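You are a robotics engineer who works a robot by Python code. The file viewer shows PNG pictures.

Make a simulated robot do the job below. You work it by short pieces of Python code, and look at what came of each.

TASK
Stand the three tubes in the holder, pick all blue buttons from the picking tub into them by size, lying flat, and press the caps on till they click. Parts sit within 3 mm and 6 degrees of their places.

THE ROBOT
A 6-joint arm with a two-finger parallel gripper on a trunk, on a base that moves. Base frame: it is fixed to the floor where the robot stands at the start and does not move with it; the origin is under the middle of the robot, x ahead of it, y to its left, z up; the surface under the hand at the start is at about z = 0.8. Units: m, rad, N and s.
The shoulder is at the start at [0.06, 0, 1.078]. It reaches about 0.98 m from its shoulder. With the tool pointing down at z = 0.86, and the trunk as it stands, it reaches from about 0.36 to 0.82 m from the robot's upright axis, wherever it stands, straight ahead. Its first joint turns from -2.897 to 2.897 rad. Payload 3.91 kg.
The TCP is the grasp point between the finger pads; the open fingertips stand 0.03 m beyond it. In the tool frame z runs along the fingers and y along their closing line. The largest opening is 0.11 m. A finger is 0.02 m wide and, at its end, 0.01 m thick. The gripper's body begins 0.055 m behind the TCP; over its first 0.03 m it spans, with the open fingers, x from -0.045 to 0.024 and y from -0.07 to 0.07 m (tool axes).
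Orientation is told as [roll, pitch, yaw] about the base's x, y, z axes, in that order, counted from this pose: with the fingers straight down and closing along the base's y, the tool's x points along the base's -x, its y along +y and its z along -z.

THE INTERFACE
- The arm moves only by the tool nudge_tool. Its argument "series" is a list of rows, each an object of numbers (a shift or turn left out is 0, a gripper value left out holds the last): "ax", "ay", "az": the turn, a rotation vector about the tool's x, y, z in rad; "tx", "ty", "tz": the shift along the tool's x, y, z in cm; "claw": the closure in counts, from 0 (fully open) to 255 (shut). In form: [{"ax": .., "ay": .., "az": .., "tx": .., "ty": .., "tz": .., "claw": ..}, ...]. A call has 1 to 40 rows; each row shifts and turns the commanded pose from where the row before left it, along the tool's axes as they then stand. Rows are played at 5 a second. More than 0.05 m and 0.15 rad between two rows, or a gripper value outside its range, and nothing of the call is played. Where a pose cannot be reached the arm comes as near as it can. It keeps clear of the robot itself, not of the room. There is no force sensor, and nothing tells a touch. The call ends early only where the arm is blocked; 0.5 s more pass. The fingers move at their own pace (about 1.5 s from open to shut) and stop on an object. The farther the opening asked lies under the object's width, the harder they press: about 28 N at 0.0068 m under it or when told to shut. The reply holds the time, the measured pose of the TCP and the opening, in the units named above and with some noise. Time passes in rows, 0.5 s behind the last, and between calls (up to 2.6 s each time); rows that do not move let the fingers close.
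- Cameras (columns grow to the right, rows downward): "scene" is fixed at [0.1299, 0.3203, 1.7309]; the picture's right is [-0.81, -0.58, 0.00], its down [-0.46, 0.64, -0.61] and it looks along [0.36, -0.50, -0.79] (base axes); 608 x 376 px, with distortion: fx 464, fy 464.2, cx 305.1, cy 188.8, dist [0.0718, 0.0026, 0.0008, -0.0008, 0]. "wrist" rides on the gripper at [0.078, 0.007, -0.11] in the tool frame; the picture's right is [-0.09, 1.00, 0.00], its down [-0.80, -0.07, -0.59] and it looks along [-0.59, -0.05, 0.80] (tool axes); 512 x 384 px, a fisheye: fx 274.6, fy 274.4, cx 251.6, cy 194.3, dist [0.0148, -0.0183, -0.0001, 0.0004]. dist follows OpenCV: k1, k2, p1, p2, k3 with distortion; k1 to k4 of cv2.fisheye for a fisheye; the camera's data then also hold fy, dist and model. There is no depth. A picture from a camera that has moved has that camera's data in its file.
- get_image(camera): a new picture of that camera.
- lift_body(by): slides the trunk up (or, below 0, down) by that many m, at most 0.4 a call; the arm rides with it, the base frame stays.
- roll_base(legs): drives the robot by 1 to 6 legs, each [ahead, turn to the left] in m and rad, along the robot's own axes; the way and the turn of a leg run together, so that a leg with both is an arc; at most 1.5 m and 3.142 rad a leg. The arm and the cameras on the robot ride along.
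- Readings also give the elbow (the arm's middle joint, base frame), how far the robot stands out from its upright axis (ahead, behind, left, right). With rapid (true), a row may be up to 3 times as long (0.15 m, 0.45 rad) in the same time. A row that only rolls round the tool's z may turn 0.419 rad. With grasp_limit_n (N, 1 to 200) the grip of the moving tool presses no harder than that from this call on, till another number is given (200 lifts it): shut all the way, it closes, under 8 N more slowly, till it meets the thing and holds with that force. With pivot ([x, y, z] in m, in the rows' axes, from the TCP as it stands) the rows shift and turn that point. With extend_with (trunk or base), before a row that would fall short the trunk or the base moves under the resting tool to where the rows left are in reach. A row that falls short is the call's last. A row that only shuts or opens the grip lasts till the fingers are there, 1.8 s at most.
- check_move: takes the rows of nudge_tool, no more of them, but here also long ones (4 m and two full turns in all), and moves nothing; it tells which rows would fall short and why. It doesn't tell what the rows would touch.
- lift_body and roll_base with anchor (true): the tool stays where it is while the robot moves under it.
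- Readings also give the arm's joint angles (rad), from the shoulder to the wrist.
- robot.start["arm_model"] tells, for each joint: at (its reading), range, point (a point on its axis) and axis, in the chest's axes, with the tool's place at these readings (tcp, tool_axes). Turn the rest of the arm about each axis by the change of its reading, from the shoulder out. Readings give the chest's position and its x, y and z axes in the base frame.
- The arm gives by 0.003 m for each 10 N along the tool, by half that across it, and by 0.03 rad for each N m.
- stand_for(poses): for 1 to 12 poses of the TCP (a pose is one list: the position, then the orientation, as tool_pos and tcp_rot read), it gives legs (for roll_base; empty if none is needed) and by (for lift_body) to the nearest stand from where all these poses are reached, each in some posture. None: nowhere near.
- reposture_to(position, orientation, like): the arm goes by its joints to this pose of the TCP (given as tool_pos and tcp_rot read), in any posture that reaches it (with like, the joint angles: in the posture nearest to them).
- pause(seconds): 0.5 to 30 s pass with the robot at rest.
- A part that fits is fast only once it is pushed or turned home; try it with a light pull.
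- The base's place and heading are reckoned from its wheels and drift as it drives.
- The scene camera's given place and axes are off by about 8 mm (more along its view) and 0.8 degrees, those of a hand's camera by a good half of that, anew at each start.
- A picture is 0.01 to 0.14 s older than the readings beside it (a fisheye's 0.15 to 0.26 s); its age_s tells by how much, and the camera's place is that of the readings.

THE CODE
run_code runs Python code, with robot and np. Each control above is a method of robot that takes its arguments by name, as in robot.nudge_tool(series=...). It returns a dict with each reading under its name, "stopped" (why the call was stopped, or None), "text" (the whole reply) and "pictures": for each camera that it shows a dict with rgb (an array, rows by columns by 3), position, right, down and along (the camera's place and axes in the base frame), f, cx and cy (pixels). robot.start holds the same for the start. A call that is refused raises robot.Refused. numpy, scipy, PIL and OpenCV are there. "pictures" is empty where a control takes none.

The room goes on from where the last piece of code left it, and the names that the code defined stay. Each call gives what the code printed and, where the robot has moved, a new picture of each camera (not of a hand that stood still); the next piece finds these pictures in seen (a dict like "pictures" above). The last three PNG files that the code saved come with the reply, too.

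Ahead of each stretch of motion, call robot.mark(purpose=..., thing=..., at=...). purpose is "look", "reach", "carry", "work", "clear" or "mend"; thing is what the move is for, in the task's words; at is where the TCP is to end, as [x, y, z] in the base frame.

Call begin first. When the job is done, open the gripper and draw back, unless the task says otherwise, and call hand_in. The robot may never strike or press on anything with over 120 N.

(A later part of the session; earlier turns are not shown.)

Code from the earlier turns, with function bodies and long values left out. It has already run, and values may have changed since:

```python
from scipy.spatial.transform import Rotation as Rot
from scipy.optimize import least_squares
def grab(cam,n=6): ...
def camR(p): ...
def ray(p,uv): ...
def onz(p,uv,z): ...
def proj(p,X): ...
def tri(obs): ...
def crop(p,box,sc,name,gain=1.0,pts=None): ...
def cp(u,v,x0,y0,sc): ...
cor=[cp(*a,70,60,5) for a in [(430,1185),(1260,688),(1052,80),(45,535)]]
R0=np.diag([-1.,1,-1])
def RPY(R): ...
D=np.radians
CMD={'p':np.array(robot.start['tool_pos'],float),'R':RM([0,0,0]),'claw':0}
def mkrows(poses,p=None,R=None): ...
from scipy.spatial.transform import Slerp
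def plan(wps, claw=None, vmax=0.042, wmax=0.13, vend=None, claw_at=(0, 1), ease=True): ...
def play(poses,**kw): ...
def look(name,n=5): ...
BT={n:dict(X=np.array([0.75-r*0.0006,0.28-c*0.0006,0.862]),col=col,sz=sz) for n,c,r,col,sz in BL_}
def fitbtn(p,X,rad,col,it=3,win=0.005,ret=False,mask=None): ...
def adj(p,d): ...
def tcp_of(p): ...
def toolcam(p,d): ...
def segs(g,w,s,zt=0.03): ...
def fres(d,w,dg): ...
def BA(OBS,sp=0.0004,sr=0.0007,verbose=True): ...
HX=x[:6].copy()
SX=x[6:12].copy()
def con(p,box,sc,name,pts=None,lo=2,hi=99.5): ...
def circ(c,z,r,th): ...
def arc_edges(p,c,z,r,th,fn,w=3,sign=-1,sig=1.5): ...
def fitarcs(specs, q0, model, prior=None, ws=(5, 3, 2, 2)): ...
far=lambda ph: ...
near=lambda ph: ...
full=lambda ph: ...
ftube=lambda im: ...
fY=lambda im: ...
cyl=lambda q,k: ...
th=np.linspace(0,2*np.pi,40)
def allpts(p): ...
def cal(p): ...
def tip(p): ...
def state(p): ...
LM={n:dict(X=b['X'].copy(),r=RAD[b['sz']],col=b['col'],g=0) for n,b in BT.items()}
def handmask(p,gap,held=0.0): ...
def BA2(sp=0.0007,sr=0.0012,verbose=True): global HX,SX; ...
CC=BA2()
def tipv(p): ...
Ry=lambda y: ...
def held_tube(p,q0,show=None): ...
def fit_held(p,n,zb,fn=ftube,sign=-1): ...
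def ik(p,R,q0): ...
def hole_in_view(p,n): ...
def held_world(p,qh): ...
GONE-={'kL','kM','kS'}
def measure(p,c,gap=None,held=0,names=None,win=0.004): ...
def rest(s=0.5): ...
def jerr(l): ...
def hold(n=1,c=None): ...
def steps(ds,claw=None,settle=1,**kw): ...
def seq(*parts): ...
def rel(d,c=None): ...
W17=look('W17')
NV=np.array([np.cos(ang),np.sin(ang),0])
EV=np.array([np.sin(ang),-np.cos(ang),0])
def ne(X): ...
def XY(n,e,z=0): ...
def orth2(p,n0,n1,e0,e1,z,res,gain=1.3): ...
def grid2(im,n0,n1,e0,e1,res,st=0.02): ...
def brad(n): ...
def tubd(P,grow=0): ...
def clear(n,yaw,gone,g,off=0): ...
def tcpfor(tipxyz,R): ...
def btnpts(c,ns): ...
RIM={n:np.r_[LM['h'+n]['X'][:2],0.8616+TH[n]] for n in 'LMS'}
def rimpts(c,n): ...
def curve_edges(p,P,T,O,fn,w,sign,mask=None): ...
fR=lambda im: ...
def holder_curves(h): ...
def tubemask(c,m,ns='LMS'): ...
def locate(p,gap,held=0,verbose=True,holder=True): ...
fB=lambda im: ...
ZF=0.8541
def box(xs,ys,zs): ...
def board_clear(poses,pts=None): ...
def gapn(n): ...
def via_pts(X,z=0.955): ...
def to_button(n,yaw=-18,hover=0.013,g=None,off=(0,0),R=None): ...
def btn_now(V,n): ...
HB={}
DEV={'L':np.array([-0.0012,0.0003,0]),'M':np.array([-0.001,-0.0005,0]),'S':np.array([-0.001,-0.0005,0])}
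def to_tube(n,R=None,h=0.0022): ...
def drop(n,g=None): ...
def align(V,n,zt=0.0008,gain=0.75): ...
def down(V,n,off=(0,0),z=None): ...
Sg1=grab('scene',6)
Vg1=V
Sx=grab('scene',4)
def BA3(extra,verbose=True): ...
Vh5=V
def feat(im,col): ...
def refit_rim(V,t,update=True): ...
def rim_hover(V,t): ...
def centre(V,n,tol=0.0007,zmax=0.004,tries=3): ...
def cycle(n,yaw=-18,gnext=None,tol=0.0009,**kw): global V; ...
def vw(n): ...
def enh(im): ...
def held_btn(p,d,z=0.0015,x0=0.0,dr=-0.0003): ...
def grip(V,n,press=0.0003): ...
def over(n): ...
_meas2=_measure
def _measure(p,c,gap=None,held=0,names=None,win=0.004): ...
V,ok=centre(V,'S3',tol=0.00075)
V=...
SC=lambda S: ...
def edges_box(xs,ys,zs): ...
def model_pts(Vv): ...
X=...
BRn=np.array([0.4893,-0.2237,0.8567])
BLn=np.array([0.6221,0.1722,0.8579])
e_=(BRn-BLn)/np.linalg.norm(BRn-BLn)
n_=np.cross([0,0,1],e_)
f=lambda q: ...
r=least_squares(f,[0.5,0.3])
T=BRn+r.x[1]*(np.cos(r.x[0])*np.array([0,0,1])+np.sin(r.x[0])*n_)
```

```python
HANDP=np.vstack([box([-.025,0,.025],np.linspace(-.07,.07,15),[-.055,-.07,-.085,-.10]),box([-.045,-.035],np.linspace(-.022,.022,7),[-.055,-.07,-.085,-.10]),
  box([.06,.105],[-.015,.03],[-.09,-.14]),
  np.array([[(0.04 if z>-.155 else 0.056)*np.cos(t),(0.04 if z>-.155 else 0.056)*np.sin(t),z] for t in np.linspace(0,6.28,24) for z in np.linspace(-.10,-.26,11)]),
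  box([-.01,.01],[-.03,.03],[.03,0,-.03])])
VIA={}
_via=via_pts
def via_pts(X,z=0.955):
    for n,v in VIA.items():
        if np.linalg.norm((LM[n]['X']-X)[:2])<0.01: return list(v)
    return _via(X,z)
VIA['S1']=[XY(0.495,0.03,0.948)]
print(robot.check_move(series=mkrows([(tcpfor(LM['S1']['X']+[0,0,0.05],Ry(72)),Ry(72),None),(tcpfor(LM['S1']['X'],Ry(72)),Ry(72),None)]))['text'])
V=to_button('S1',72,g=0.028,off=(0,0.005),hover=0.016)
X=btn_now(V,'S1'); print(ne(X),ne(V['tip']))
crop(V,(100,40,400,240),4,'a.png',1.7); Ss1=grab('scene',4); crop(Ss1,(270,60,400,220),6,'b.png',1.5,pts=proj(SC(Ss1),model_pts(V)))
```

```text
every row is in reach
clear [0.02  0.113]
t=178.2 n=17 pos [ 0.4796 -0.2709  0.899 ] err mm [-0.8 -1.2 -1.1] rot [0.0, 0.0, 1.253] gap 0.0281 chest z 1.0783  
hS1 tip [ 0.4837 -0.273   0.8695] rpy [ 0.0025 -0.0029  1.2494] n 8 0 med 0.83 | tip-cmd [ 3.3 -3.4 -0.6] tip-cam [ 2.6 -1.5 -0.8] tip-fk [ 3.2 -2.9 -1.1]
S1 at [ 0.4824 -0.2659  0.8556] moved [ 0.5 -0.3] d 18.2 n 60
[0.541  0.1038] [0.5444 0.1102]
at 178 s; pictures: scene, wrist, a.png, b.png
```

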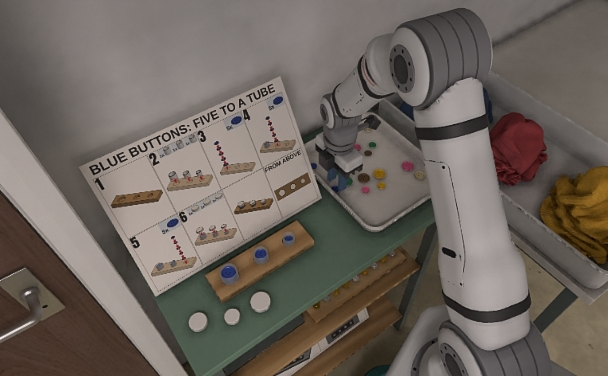

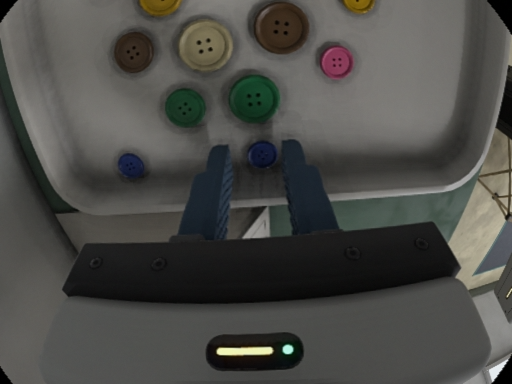

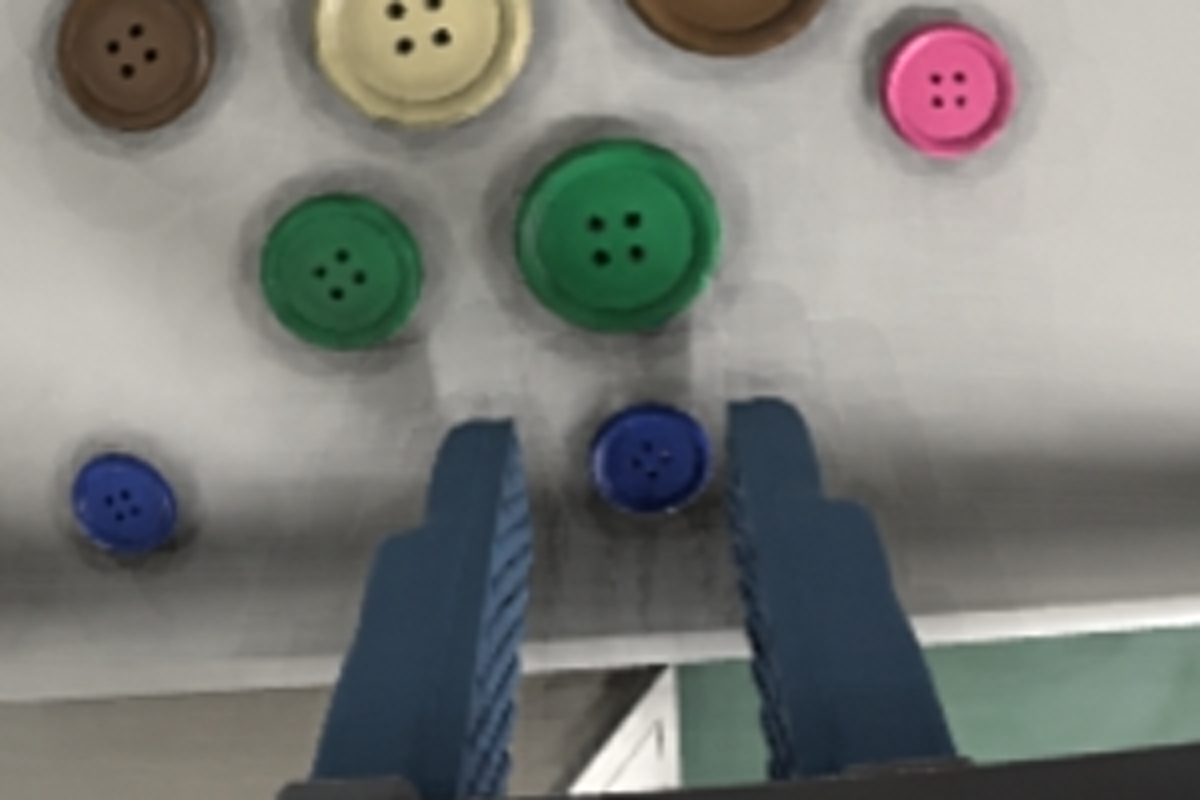

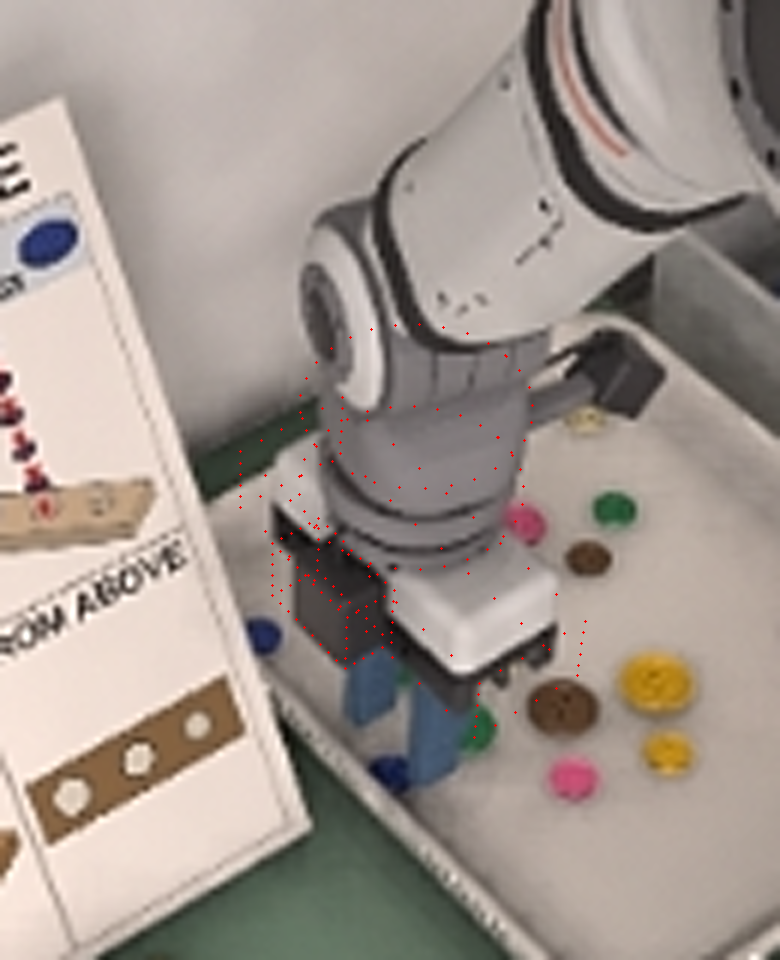

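```python
V=down(V,'S1',off=(-0.0005,0.0027)); assert abs(V['inh'][1])<0.0038
V=grip(V,'S1'); V=to_tube('S1',h=0.0033); V,ok=centre(V,'S1',tol=0.00085)
if ok: V=drop('S1',0.028); refit_rim(V,'S')
```

```text
S1 at [ 0.4824 -0.2659  0.8556] moved [ 0.5 -0.3] d 18.2 n 60
t=179.2 n=5 pos [ 0.4771 -0.2663  0.8848] err mm [-1.3 -0.2  0.6] rot [-0.002, 0.0, 1.253] gap 0.0281 chest z 1.0784  
gS1 tip [ 0.4801 -0.2677  0.8539] rpy [-0.0001 -0.0019  1.2492] n 7 0 med 1.16 | tip-cmd [ 1.7 -1.6 -0.3] tip-cam [ 1.8 -2.  -0.4] tip-fk [ 2.8 -2.5 -1.4]
S1 at [ 0.4823 -0.2659  0.8556] moved [ 0.4 -0.3] d 17.1 n 51
offset in hand [ 2.5 -1.5  1.7]
t=180.2 n=1 pos [ 0.4771 -0.2662  0.8848] err mm [-1.3 -0.1  0.6] rot [-0.002, 0.0, 1.253] gap 0.0193 chest z 1.0783  
cS1 tip [ 0.4799 -0.2677  0.8537] rpy [-0.0016 -0.0009  1.2503] n 6 0 med 0.84 | tip-cmd [ 1.4 -1.5 -0.5] tip-cam [ 1.5 -2.  -0.6] tip-fk [ 2.5 -2.5 -1.5]
held [ 1.91  0.   10.  ] zb 2.1
clear [0.017 0.116]
t=183.8 n=17 pos [ 0.4762 -0.0794  0.919 ] err mm [-0.4 -2.1 -1.2] rot [0.005, -0.001, -0.319] gap 0.0192 chest z 1.0783  
tS1 tip [ 0.4761 -0.0789  0.8896] rpy [ 0.0022 -0.0011 -0.3202] n 0 163 med 0.35 | tip-cmd [-0.6 -1.6 -0.6] tip-cam [-1.3 -0.2 -0.2] tip-fk [-0.  -0.9 -0.7]
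held [ 2.27  0.   10.  ] rim [-1.18  0.28] 0.15 off mm [ 0.82 -0.65  2.98]
t=184.6 n=4 pos [ 0.4755 -0.0768  0.9191] err mm [-0.5  0.  -0.7] rot [0.005, -0.001, -0.319] gap 0.0192 chest z 1.0783  
tS1 tip [ 0.4759 -0.0774  0.8898] rpy [ 0.0025 -0.0009 -0.319 ] n 0 168 med 0.36 | tip-cmd [-0.1 -0.5 -0.1] tip-cam [-0.3  0.4  0.3] tip-fk [-0.5 -0.4 -0.5]
held [ 2.27  0.   10.  ] rim [-1.08  0.23] 0.1 off mm [0.65 0.9  3.16]
t=185.5 n=4 pos [ 0.4749 -0.0793  0.9169] err mm [-0.6 -1.9 -2.4] rot [0.005, 0.001, -0.319] gap 0.0192 chest z 1.0783  
tS1 tip [ 0.475  -0.0782  0.8883] rpy [ 0.0023 -0.0003 -0.3184] n 0 167 med 0.33 | tip-cmd [-0.5 -0.8 -0.9] tip-cam [-0.2 -0.4 -0.1] tip-fk [-0.1 -0.6 -0.7]
held [ 2.37  0.   10.  ] rim [-0.99  0.15] 0.13 off mm [-0.37  0.14  1.73]
t=186.5 n=2 pos [ 0.4753 -0.0793  0.9171] err mm [-0.2 -1.9 -2.2] rot [0.005, 0.001, -0.319] gap 0.0281 chest z 1.0783  
rS1 tip [ 0.4752 -0.0782  0.8887] rpy [ 0.002  -0.0004 -0.3187] n 0 158 med 0.34 | tip-cmd [-0.3 -0.7 -0.6] tip-cam [-0.4 -0.4  0. ] tip-fk [-0.8 -0.5 -0.8]
rim S shift [-0.11 -0.01] e 0.11
at 187 s; pictures: scene, wrist, c.png, a.png, b.png
```

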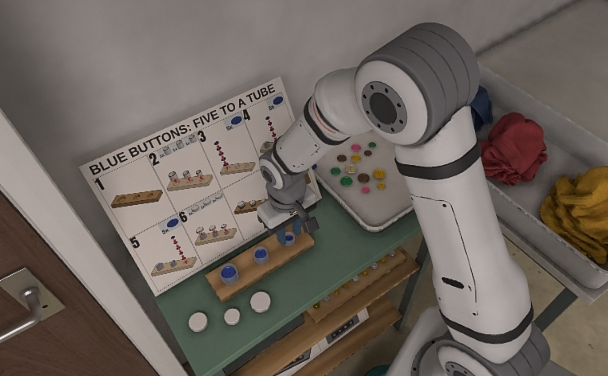

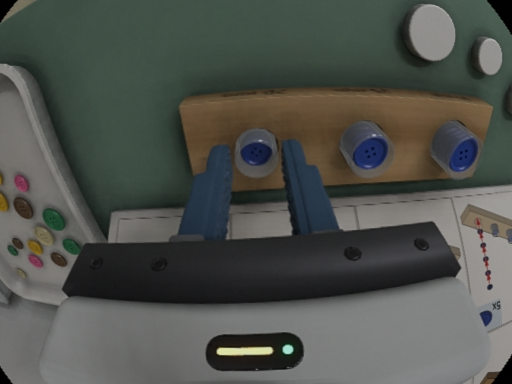

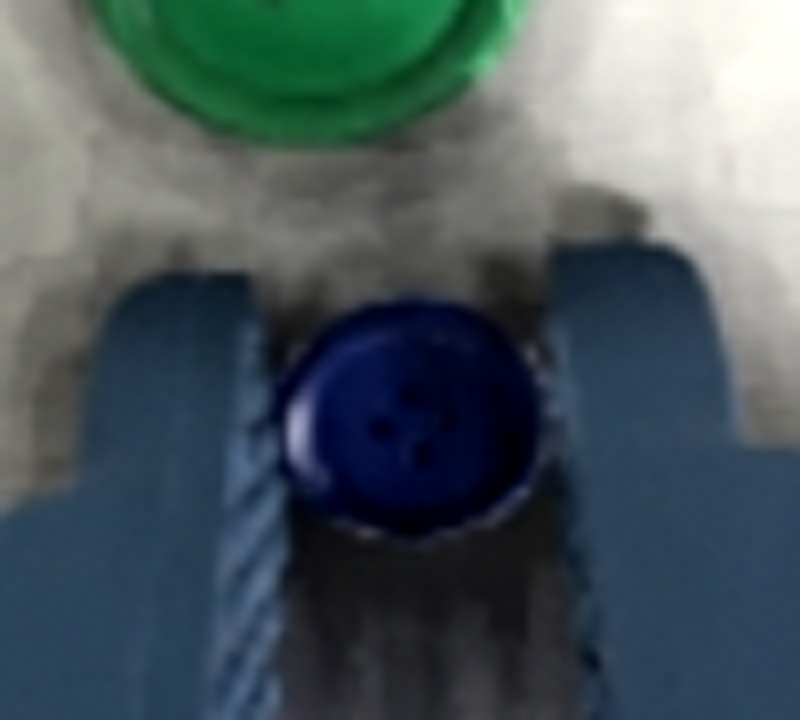

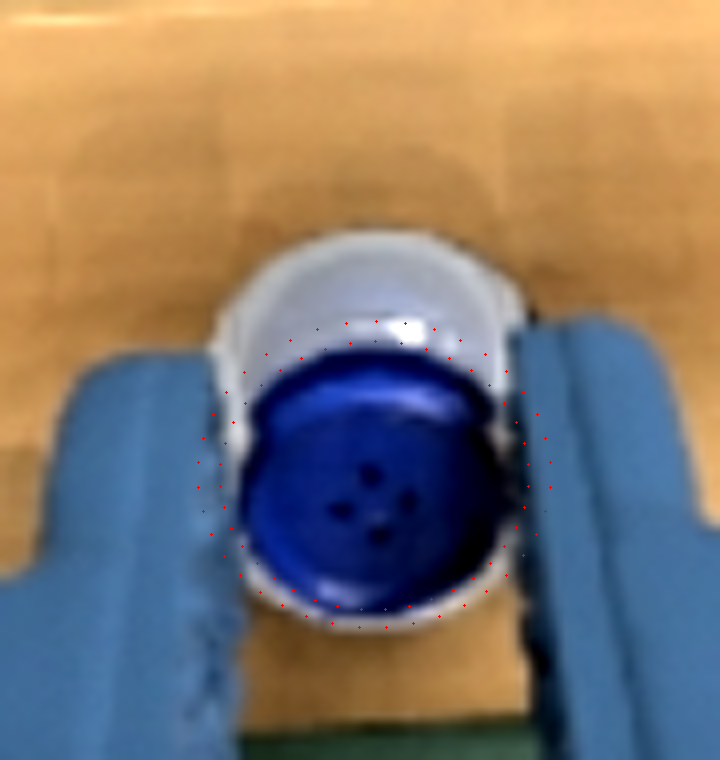

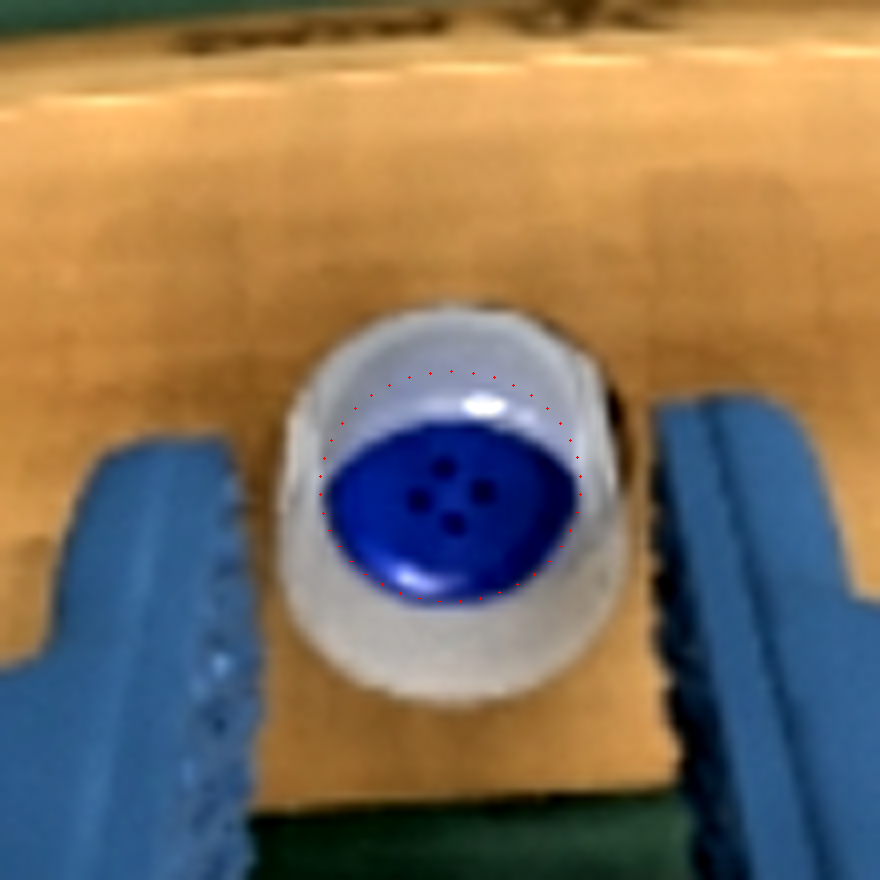

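```python
TILT=-6.0
def Tm(): return Rot.from_rotvec([0,D(TILT),0]).as_matrix()
def Fm(): return R0@Tm()
def held_tube(p,q0=None):
    tc=dict(toolcam(p,HX)); F=Fm(); M=F@camR(tc); tc['position']=F@(tc['position']-[0,0,0.03]); tc['right'],tc['down'],tc['along']=M.T; return tc
def held_world(p,qh): return p['tip']+p['Rt']@Fm().T@np.r_[qh[:3]]
R5=Ry(72)@Tm(); print('tool up dir (n,e)',ne(-R5[:,2]))
VIA['S5']=[XY(0.495,0.04,0.95),XY(0.57,0.125,0.945)]
print(robot.check_move(series=mkrows([(tcpfor(LM['S5']['X']+[0,0,0.05],R5),R5,None),(tcpfor(LM['S5']['X'],R5),R5,None)]))['text'])
sp=CMD['p'].copy(),CMD['R']; CMD['p']=tcpfor(LM['S5']['X']+0.002*EV+[0,0,-0.0004],R5);CMD['R']=R5; print('at grasp',board_clear(hold(1))); CMD['p'],CMD['R']=sp
V=to_button('S5',R=R5,g=0.028,off=(-0.002,0.007),hover=0.016)
X=btn_now(V,'S5'); print(ne(X),ne(V['tip']))
crop(V,(100,40,400,240),4,'a.png',1.7); Ss5=grab('scene',4); crop(Ss5,(260,30,390,190),6,'b.png',1.5)
```

```text
tool up dir (n,e) [-0.      0.1045]
every row is in reach
at grasp (np.float64(0.008374932768813514), np.float64(0.023692757040061463))
clear [0.013 0.026]
t=190.2 n=18 pos [ 0.5611 -0.3002  0.8992] err mm [-0.8  3.  -0.7] rot [0.006, -0.103, 1.256] gap 0.0281 chest z 1.0783  
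hS5 tip [ 0.5641 -0.2994  0.868 ] rpy [ 0.0036 -0.105   1.2544] n 7 0 med 1.42 | tip-cmd [ 1.2  0.8 -2.1] tip-cam [-0.3 -2.  -1.9] tip-fk [ 1.2 -2.3 -1.4]
S5 at [ 0.565  -0.2939  0.8556] moved [-1.9  1. ] d 18.4 n 59
[0.6282 0.1049] [0.629  0.1104]
at 190 s; pictures: scene, wrist, a.png, b.png
```

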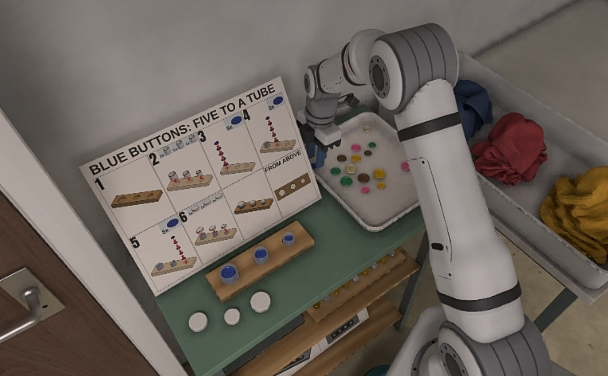

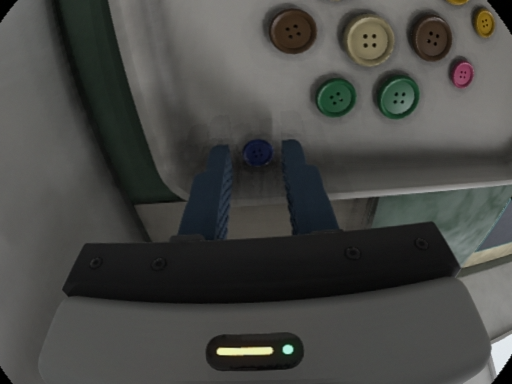

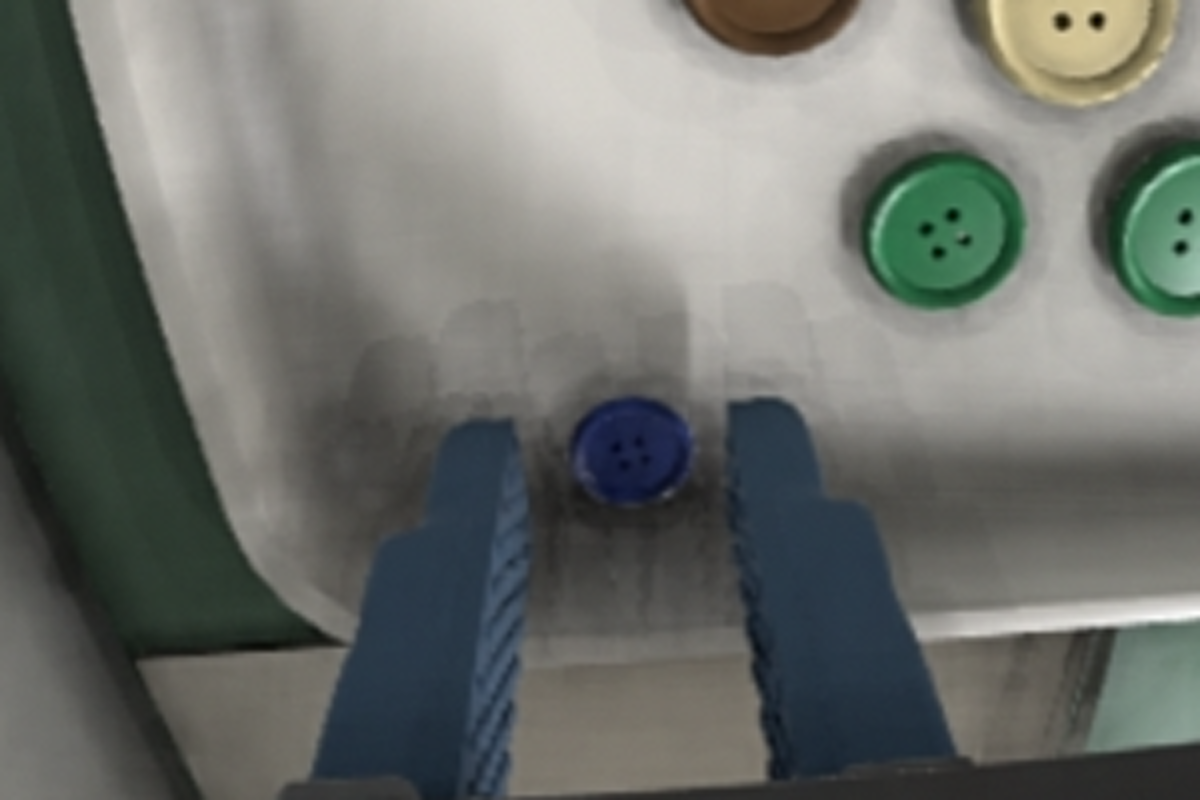

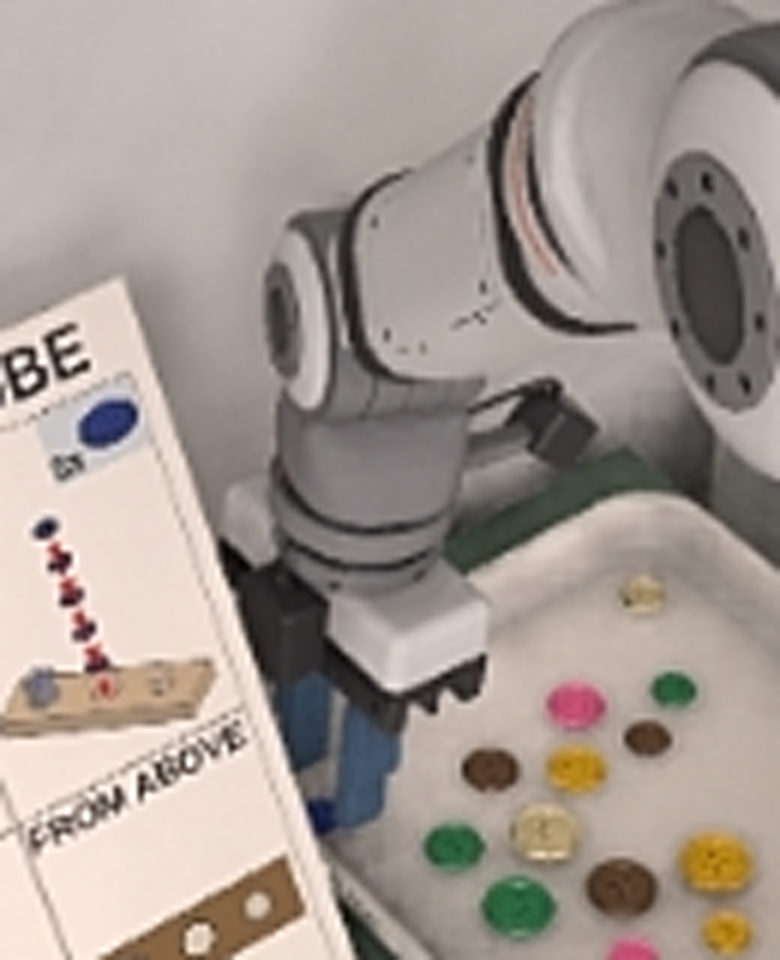

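```python
c=V['c']
for n,uv in V['obs'].items(): print(n,np.round(proj(c,LM[n]['X'])[0]-uv,2))
crop(V,(230,0,512,180),5,'a.png',1.7,pts=btnpts(c,[n for n in BT if n not in GONE]))
Sn=grab('scene',6); Sn=adj(Sn,SX)
for n in BT:
    if n not in GONE and n!='S5':
        a=fitbtn(Sn,LM[n]['X'],LM[n]['r'],LM[n]['col']); b=fitbtn(CC['S0'],LM[n]['X'],LM[n]['r'],LM[n]['col'])
        if a and b: print(n,np.round((a['X']-b['X'])[:2]*1e3,1),end='; ')
```

```text
S5 [-3.53 -0.14]
gL [0.07 1.45]
gM [-2.23 -0.86]
pS [-1.3  -0.75]
nL [0.25 0.09]
nM [-0.08  0.17]
cL [-3.69 -1.61]
gL [-1.9  0.8]; gM [-1.8  1.2]; gS [-0.5  1.3]; yL [-1.5  1.7]; yM [-1.4  2.2]; yS [-1.6  0.5]; pL [4.3 3.3]; pM [-1.3  2.1]; pS [-1.6  0.3]; nL [-1.7  1. ]; nM [-1.7  2.1]; nS [-1.1  1.4]; cL [-1.6  2.2]; cM [-2.1  1.2]; cS [-0.5  0.7];
at 190 s; pictures: a.png
```

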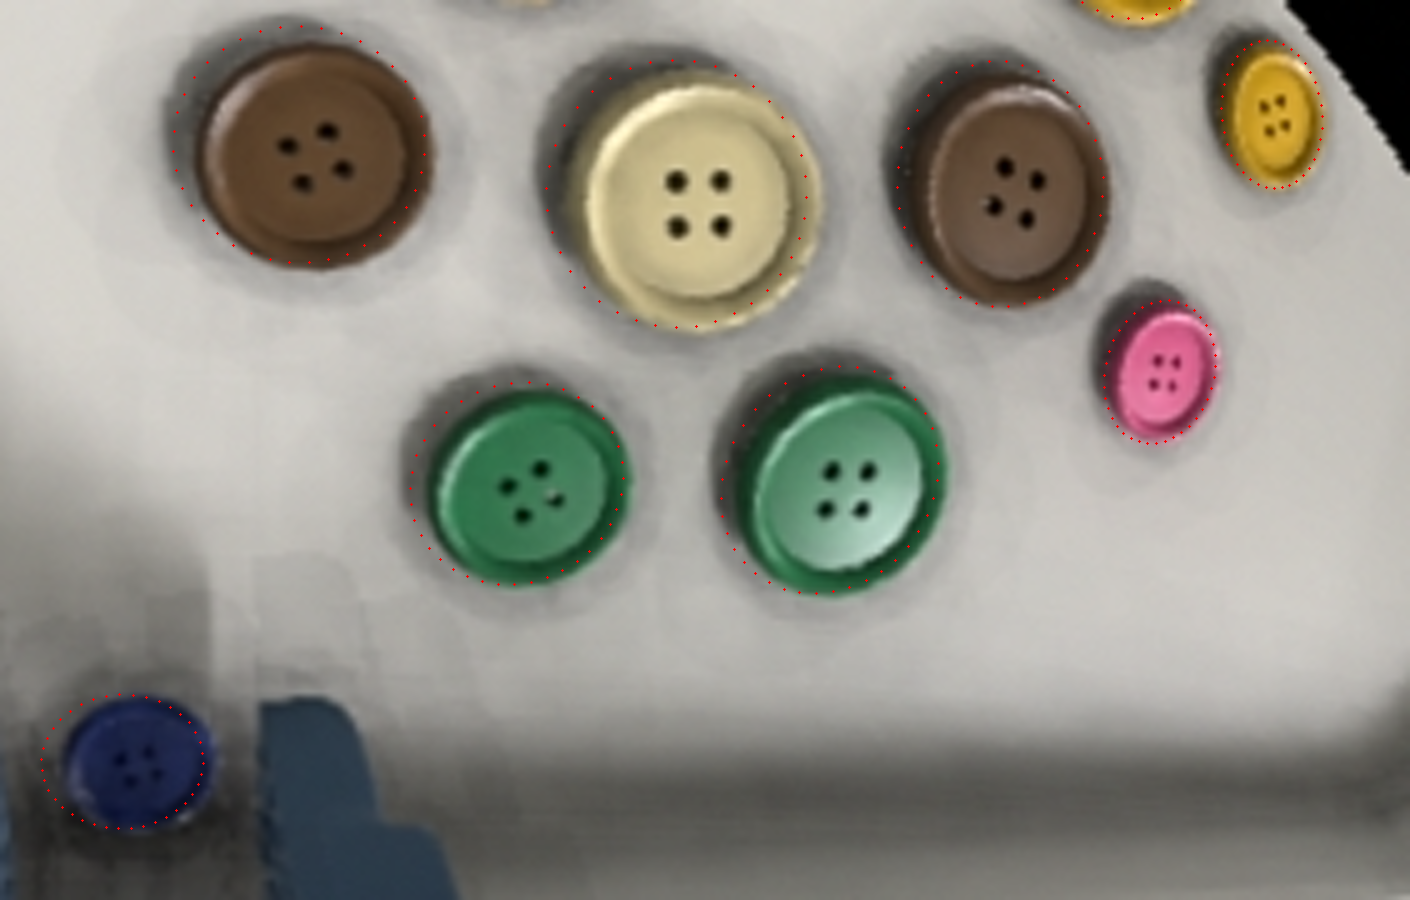

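```python
_feat2=feat
def feat(im,col):
    r,g,b=im[...,0],im[...,1],im[...,2]; s=0.33*(r+g+b)+25
    if col=='n': return (r-b)/s*100
    if col=='g': return (g-r)/s*100
    return _feat2(im,col)
for n in ['kL','kM','kS']:
    o=[fitarcs([(c_,'t',far,fY,-1)],LM[n]['X'][:2],lambda q,k:(q[:2],0.8603,LM[n]['r']))[0] for c_ in(Sn,CC['S0'])]; print(n,np.round((o[0]-o[1])*1e3,1),end='; ')
c=locate(V,0.028)
for n,uv in V['obs'].items(): print(n,np.round(proj(c,LM[n]['X'])[0]-uv,2),end=' ')
ZG=ZF+0.00105
V=down(V,'S5',off=(0,0.0015),z=ZG-0.0007); V['zgoal']=ZG
X=btn_now(V,'S5'); V['inh']=Fm()@V['Rt'].T@(X-V['tip']); print(V['inh']*1e3)
crop(V,(170,90,340,220),6,'a.png',2.2)
```

```text
kL [ 0. -0.]; kM [-0.  0.]; kS [-0.  0.]; hS5 tip [ 0.5656 -0.3013  0.8694] rpy [-0.0033 -0.105   1.2493] n 7 0 med 0.61 | tip-cmd [ 2.7 -1.1 -0.7] tip-cam [ 1.2 -3.9 -0.5] tip-fk [ 2.7 -4.2 -0. ]
S5 [0.   0.12] gL [-0.28 -0.1 ] gM [ 0.31 -0.05] pS [0.05 0.07] nL [-0.02  0.08] nM [-0.01 -0.69] cL [-1.46 -0.02] S5 at [ 0.5669 -0.2949  0.8556] moved [-0.  -0.1] d 18.5 n 58
t=191.3 n=5 pos [ 0.5621 -0.299   0.8833] err mm [-0.5  0.5 -1.7] rot [0.001, -0.104, 1.252] gap 0.0281 chest z 1.0784  
gS5 tip [ 0.5652 -0.2981  0.8549] rpy [-0.0045 -0.1053  1.249 ] n 7 0 med 0.80 | tip-cmd [ 1.7 -1.6 -0.3] tip-cam [ 0.8 -2.7 -0.8] tip-fk [ 2.1 -3.  -1.4]
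S5 at [ 0.5668 -0.2951  0.8556] moved [-0.1 -0.2] d 18.7 n 59
offset in hand [ 3.5 -0.6  0.3]
S5 at [ 0.5668 -0.2951  0.8556] moved [-0.1 -0.2] d 18.7 n 59
[ 3.4101 -0.5954  0.6948]
at 191 s; pictures: scene, wrist, a.png
```

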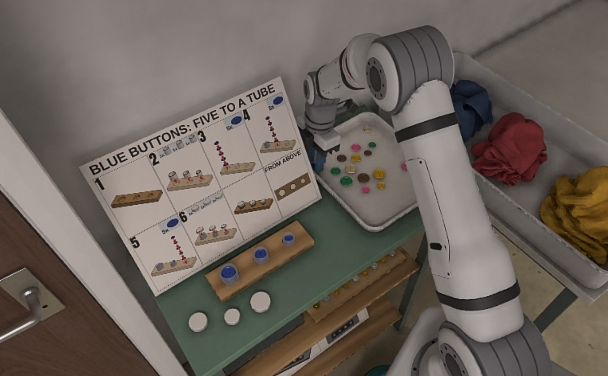

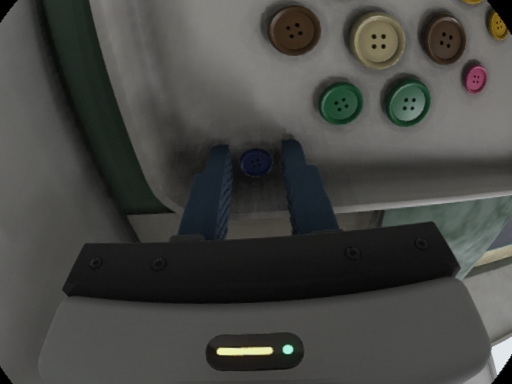

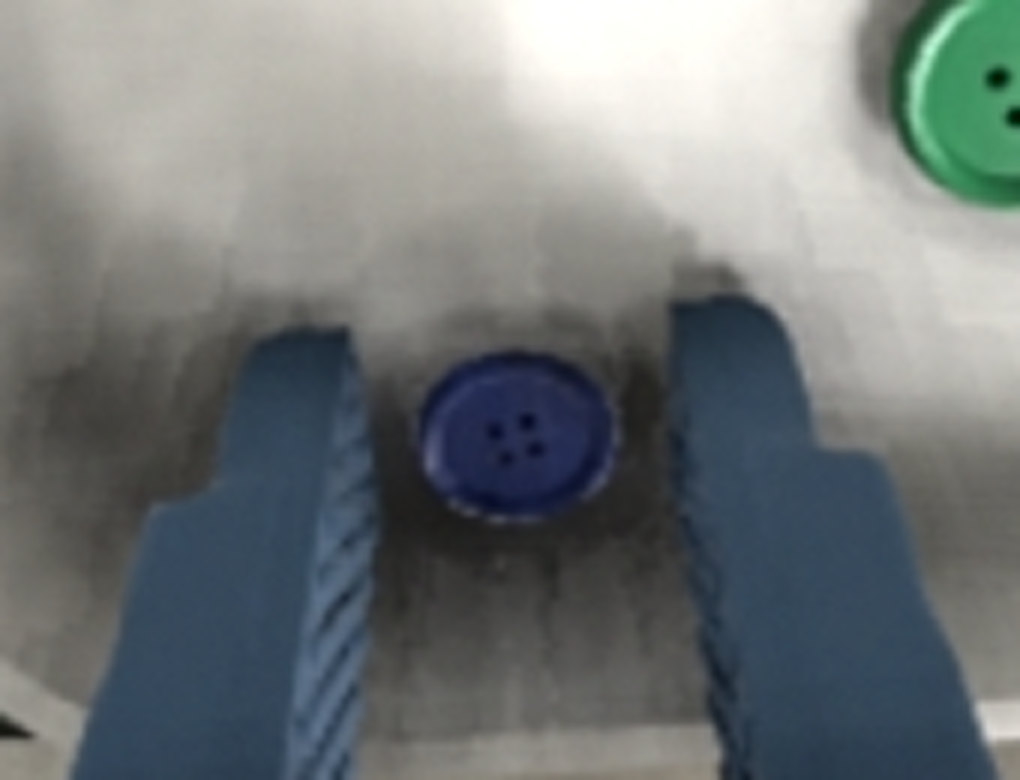

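```python
inh=V['inh']
r=play(hold(1,255)); Vc=look('cS5'); locate(Vc,r['finger_gap'],0.003); con(Vc,(205,110,305,200),8,'c.png')
assert 0.0175<r['finger_gap']<0.0205
q,e,tc=held_btn(Vc,0.02,0.0008,inh[0]); print(q*1e3,e)
GONE.add('S5'); HB.update(n='S5',q=np.array([inh[0],0,0.01]),zb=0.0008,xs=[],low=0.0008)
Rt5=Ry(-18)@Tm()
tgt=tcpfor(RIM['S']+[0,0,0.004]-NV*inh[0]-np.array([-0.0005,-0.001,-0.0005]),Rt5)
robot.mark(purpose='carry',thing='small blue button',at=tgt.tolist())
p0=CMD['p'].copy(); sl=Slerp([0,1],Rot.from_matrix([CMD['R'],Rt5]))
wps=[(p0+[0,0,0.04]+0.006*EV,CMD['R']),(XY(0.57,0.125,0.945),sl(0.05).as_matrix()),(XY(0.495,0.04,0.95),sl(0.45).as_matrix()),(tgt+0.012*EV+[0,0,0.018],Rt5),(tgt,Rt5)]
ps=seq(lambda:plan(wps),lambda:hold(2)); bc=board_clear(ps); print(bc); assert min(bc)>0.005
r=play(ps); V=over('S5')
```

```text
t=192.5 n=1 pos [ 0.5623 -0.2991  0.8833] err mm [-0.3  0.4 -1.7] rot [-0.001, -0.1, 1.251] gap 0.0188 chest z 1.0783  
cS5 tip [ 0.5649 -0.2975  0.8538] rpy [-0.0026 -0.0995  1.2527] n 6 0 med 0.73 | tip-cmd [ 1.3 -1.  -1.4] tip-cam [ 1.1 -2.6 -2.1] tip-fk [ 1.8 -1.8 -2.1]
[ 3.2761  0.     10.    ] 0.2812576750063885
(np.float64(0.010508516935152534), np.float64(0.025632146394823807))
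t=196.3 n=18 pos [ 0.4706 -0.0748  0.9209] err mm [-1.2  1.3 -0. ] rot [0.003, -0.107, -0.315] gap 0.0193 chest z 1.0783  
tS5 tip [ 0.4736 -0.076   0.8913] rpy [ 0.0007 -0.1059 -0.3167] n 0 159 med 0.37 | tip-cmd [-1.1  1.   0.2] tip-cam [-2.4  1.4  1. ] tip-fk [-0.3 -0.1 -0.8]
held [ 3.78  0.   10.  ] rim [-1.27  0.13] 0.11 off mm [-0.07  1.91  3.86]
at 196 s; pictures: scene, wrist, c.png, a.png
```

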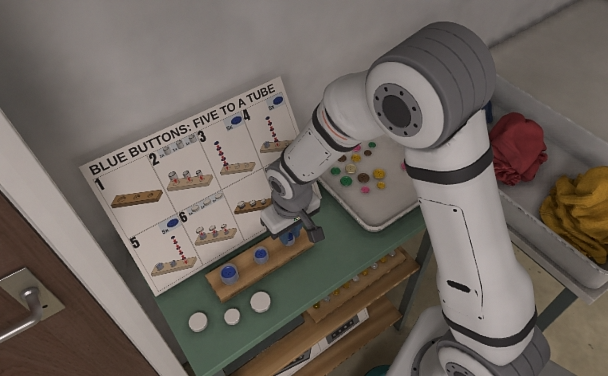

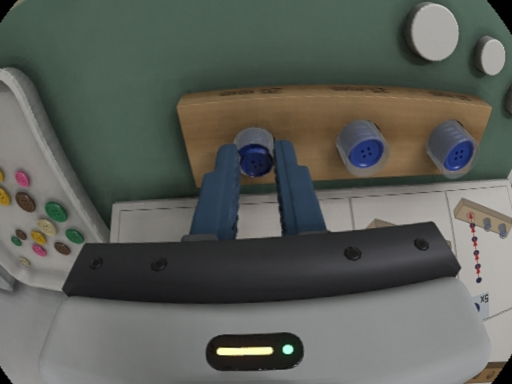

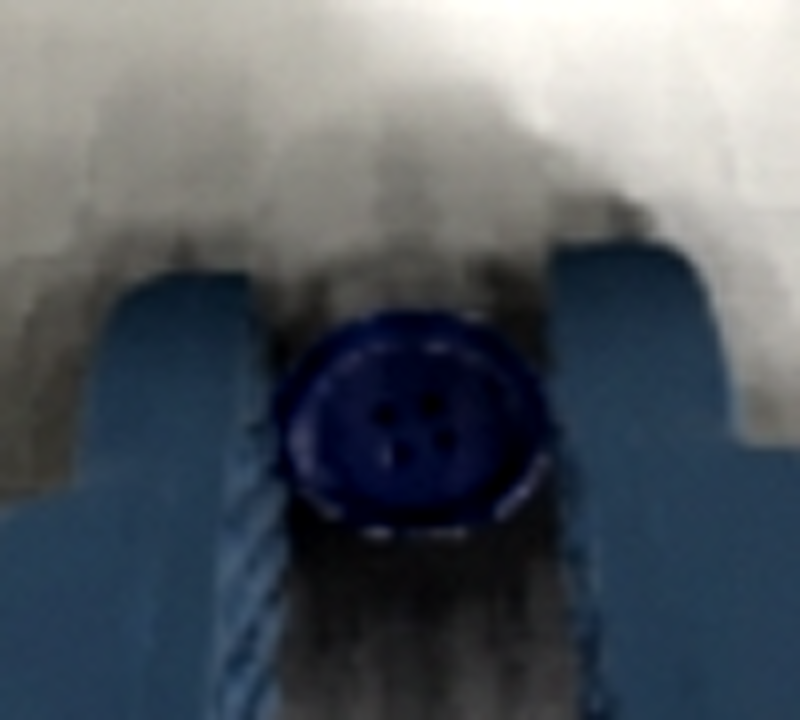

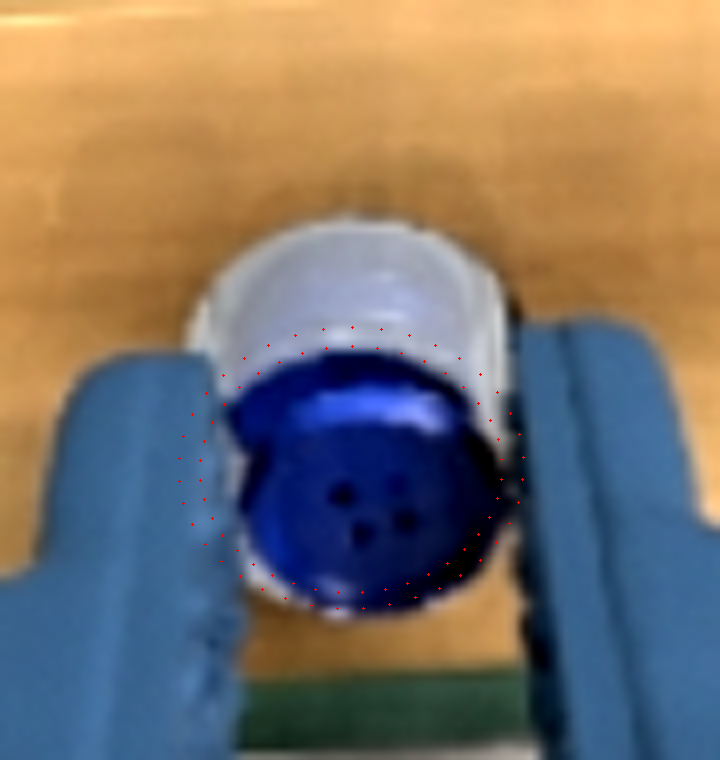

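```python
V,ok=centre(V,'S5',tol=0.00085,zmax=0.0036)
if ok: V=drop('S5',0.03); refit_rim(V,'S')
```

```text
t=197.3 n=4 pos [ 0.4714 -0.0773  0.9195] err mm [-0.4  0.  -0.2] rot [0.003, -0.107, -0.315] gap 0.0193 chest z 1.0783  
tS5 tip [ 0.4739 -0.0785  0.8897] rpy [ 0.001  -0.107  -0.3165] n 0 153 med 0.35 | tip-cmd [-0.9 -0.2 -0.1] tip-cam [-0.6  0.8  0.3] tip-fk [-0.7 -0.5 -0.2]
held [ 3.76  0.   10.  ] rim [-1.11  0.27] 0.11 off mm [ 0.12 -0.69  2.32]
t=198.1 n=2 pos [ 0.4716 -0.0773  0.9191] err mm [-0.2  0.  -0.6] rot [0.003, -0.107, -0.315] gap 0.03 chest z 1.0783  
rS5 tip [ 0.4742 -0.0785  0.8892] rpy [ 0.001  -0.1068 -0.3164] n 0 147 med 0.35 | tip-cmd [-0.6 -0.2 -0.7] tip-cam [-0.6  0.7  0.1] tip-fk [-0.5 -0.5  0. ]
rim S shift [-0.03 -0.02] e 0.11
at 198 s; pictures: scene, wrist, a.png, b.png
```

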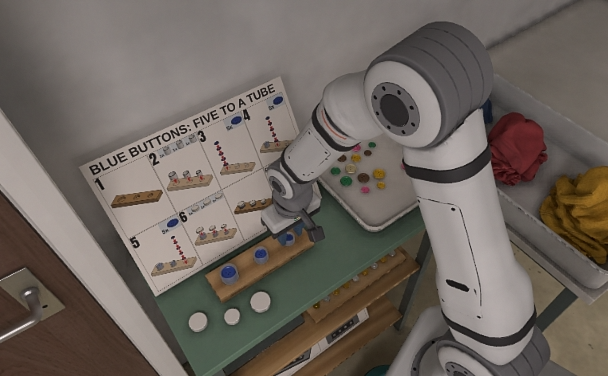

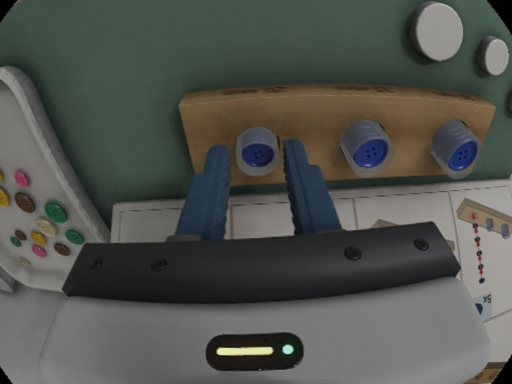

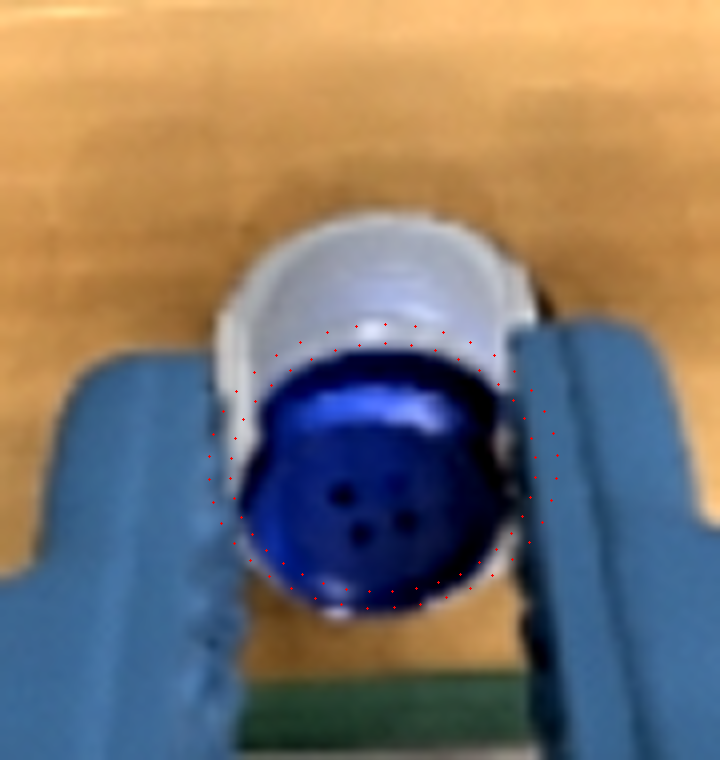

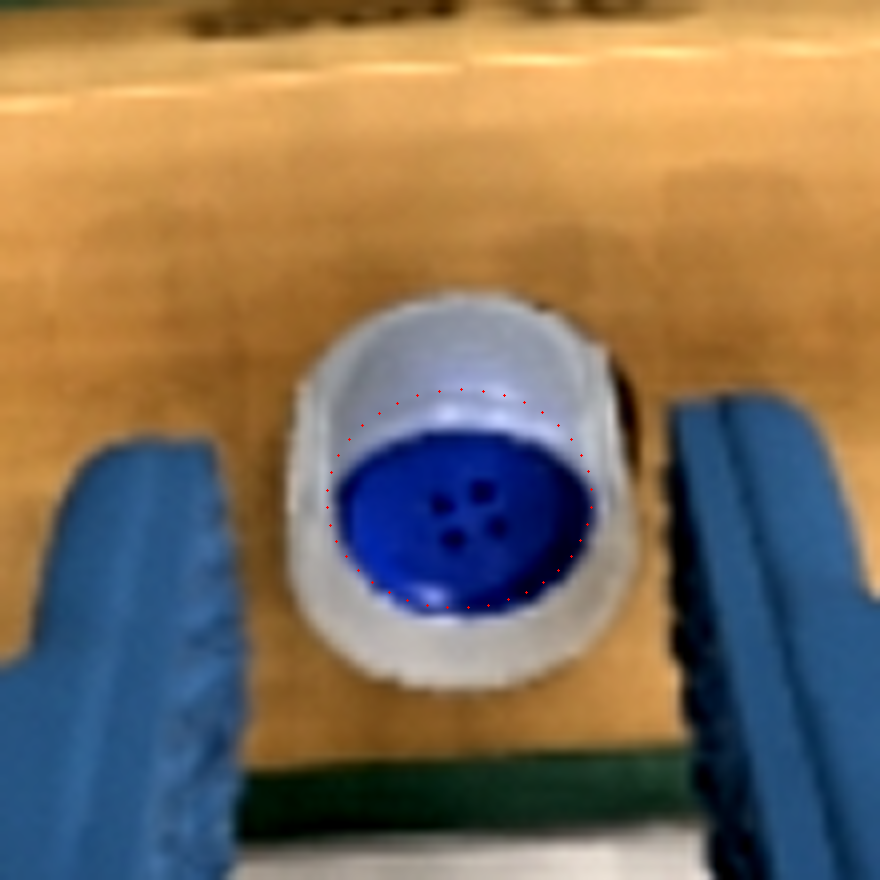

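```python
print('door plate',[ (ne(X),X[2],e) for X,e in [tri([(CC['S0'],cp(112,765,0,0,2.5)),(CC['W0'],cp(1470,918,0,0,3))])]])
for n in 'LMS': print(n,ne(LM['k'+n]['X']),ne(RIM[n]))
def cappts(c): return np.vstack([proj(c,circ(LM['k'+n]['X'],z,LM['k'+n]['r'],th)) for n in 'LMS' for z in(0.8603,0.851)])
con(W17,(335,120,512,230),8,'a.png',cappts(W17['c']))
con(W17,(335,120,512,230),8,'b.png')
Sn=grab('scene',6); crop(Sn,(290,100,460,240),6,'c.png',1.4)
```

```text
door plate [(array([ 0.5522, -0.4978]), np.float64(1.019774022236776), [array([-1.9, -8.4]), array([ 1.8, -3.7])])]
L [ 0.4037 -0.1948] [ 0.4814 -0.2173]
M [ 0.4419 -0.3134] [ 0.4803 -0.1426]
S [ 0.4114 -0.2555] [ 0.4785 -0.0724]
at 198 s; pictures: a.png, b.png, c.png
```

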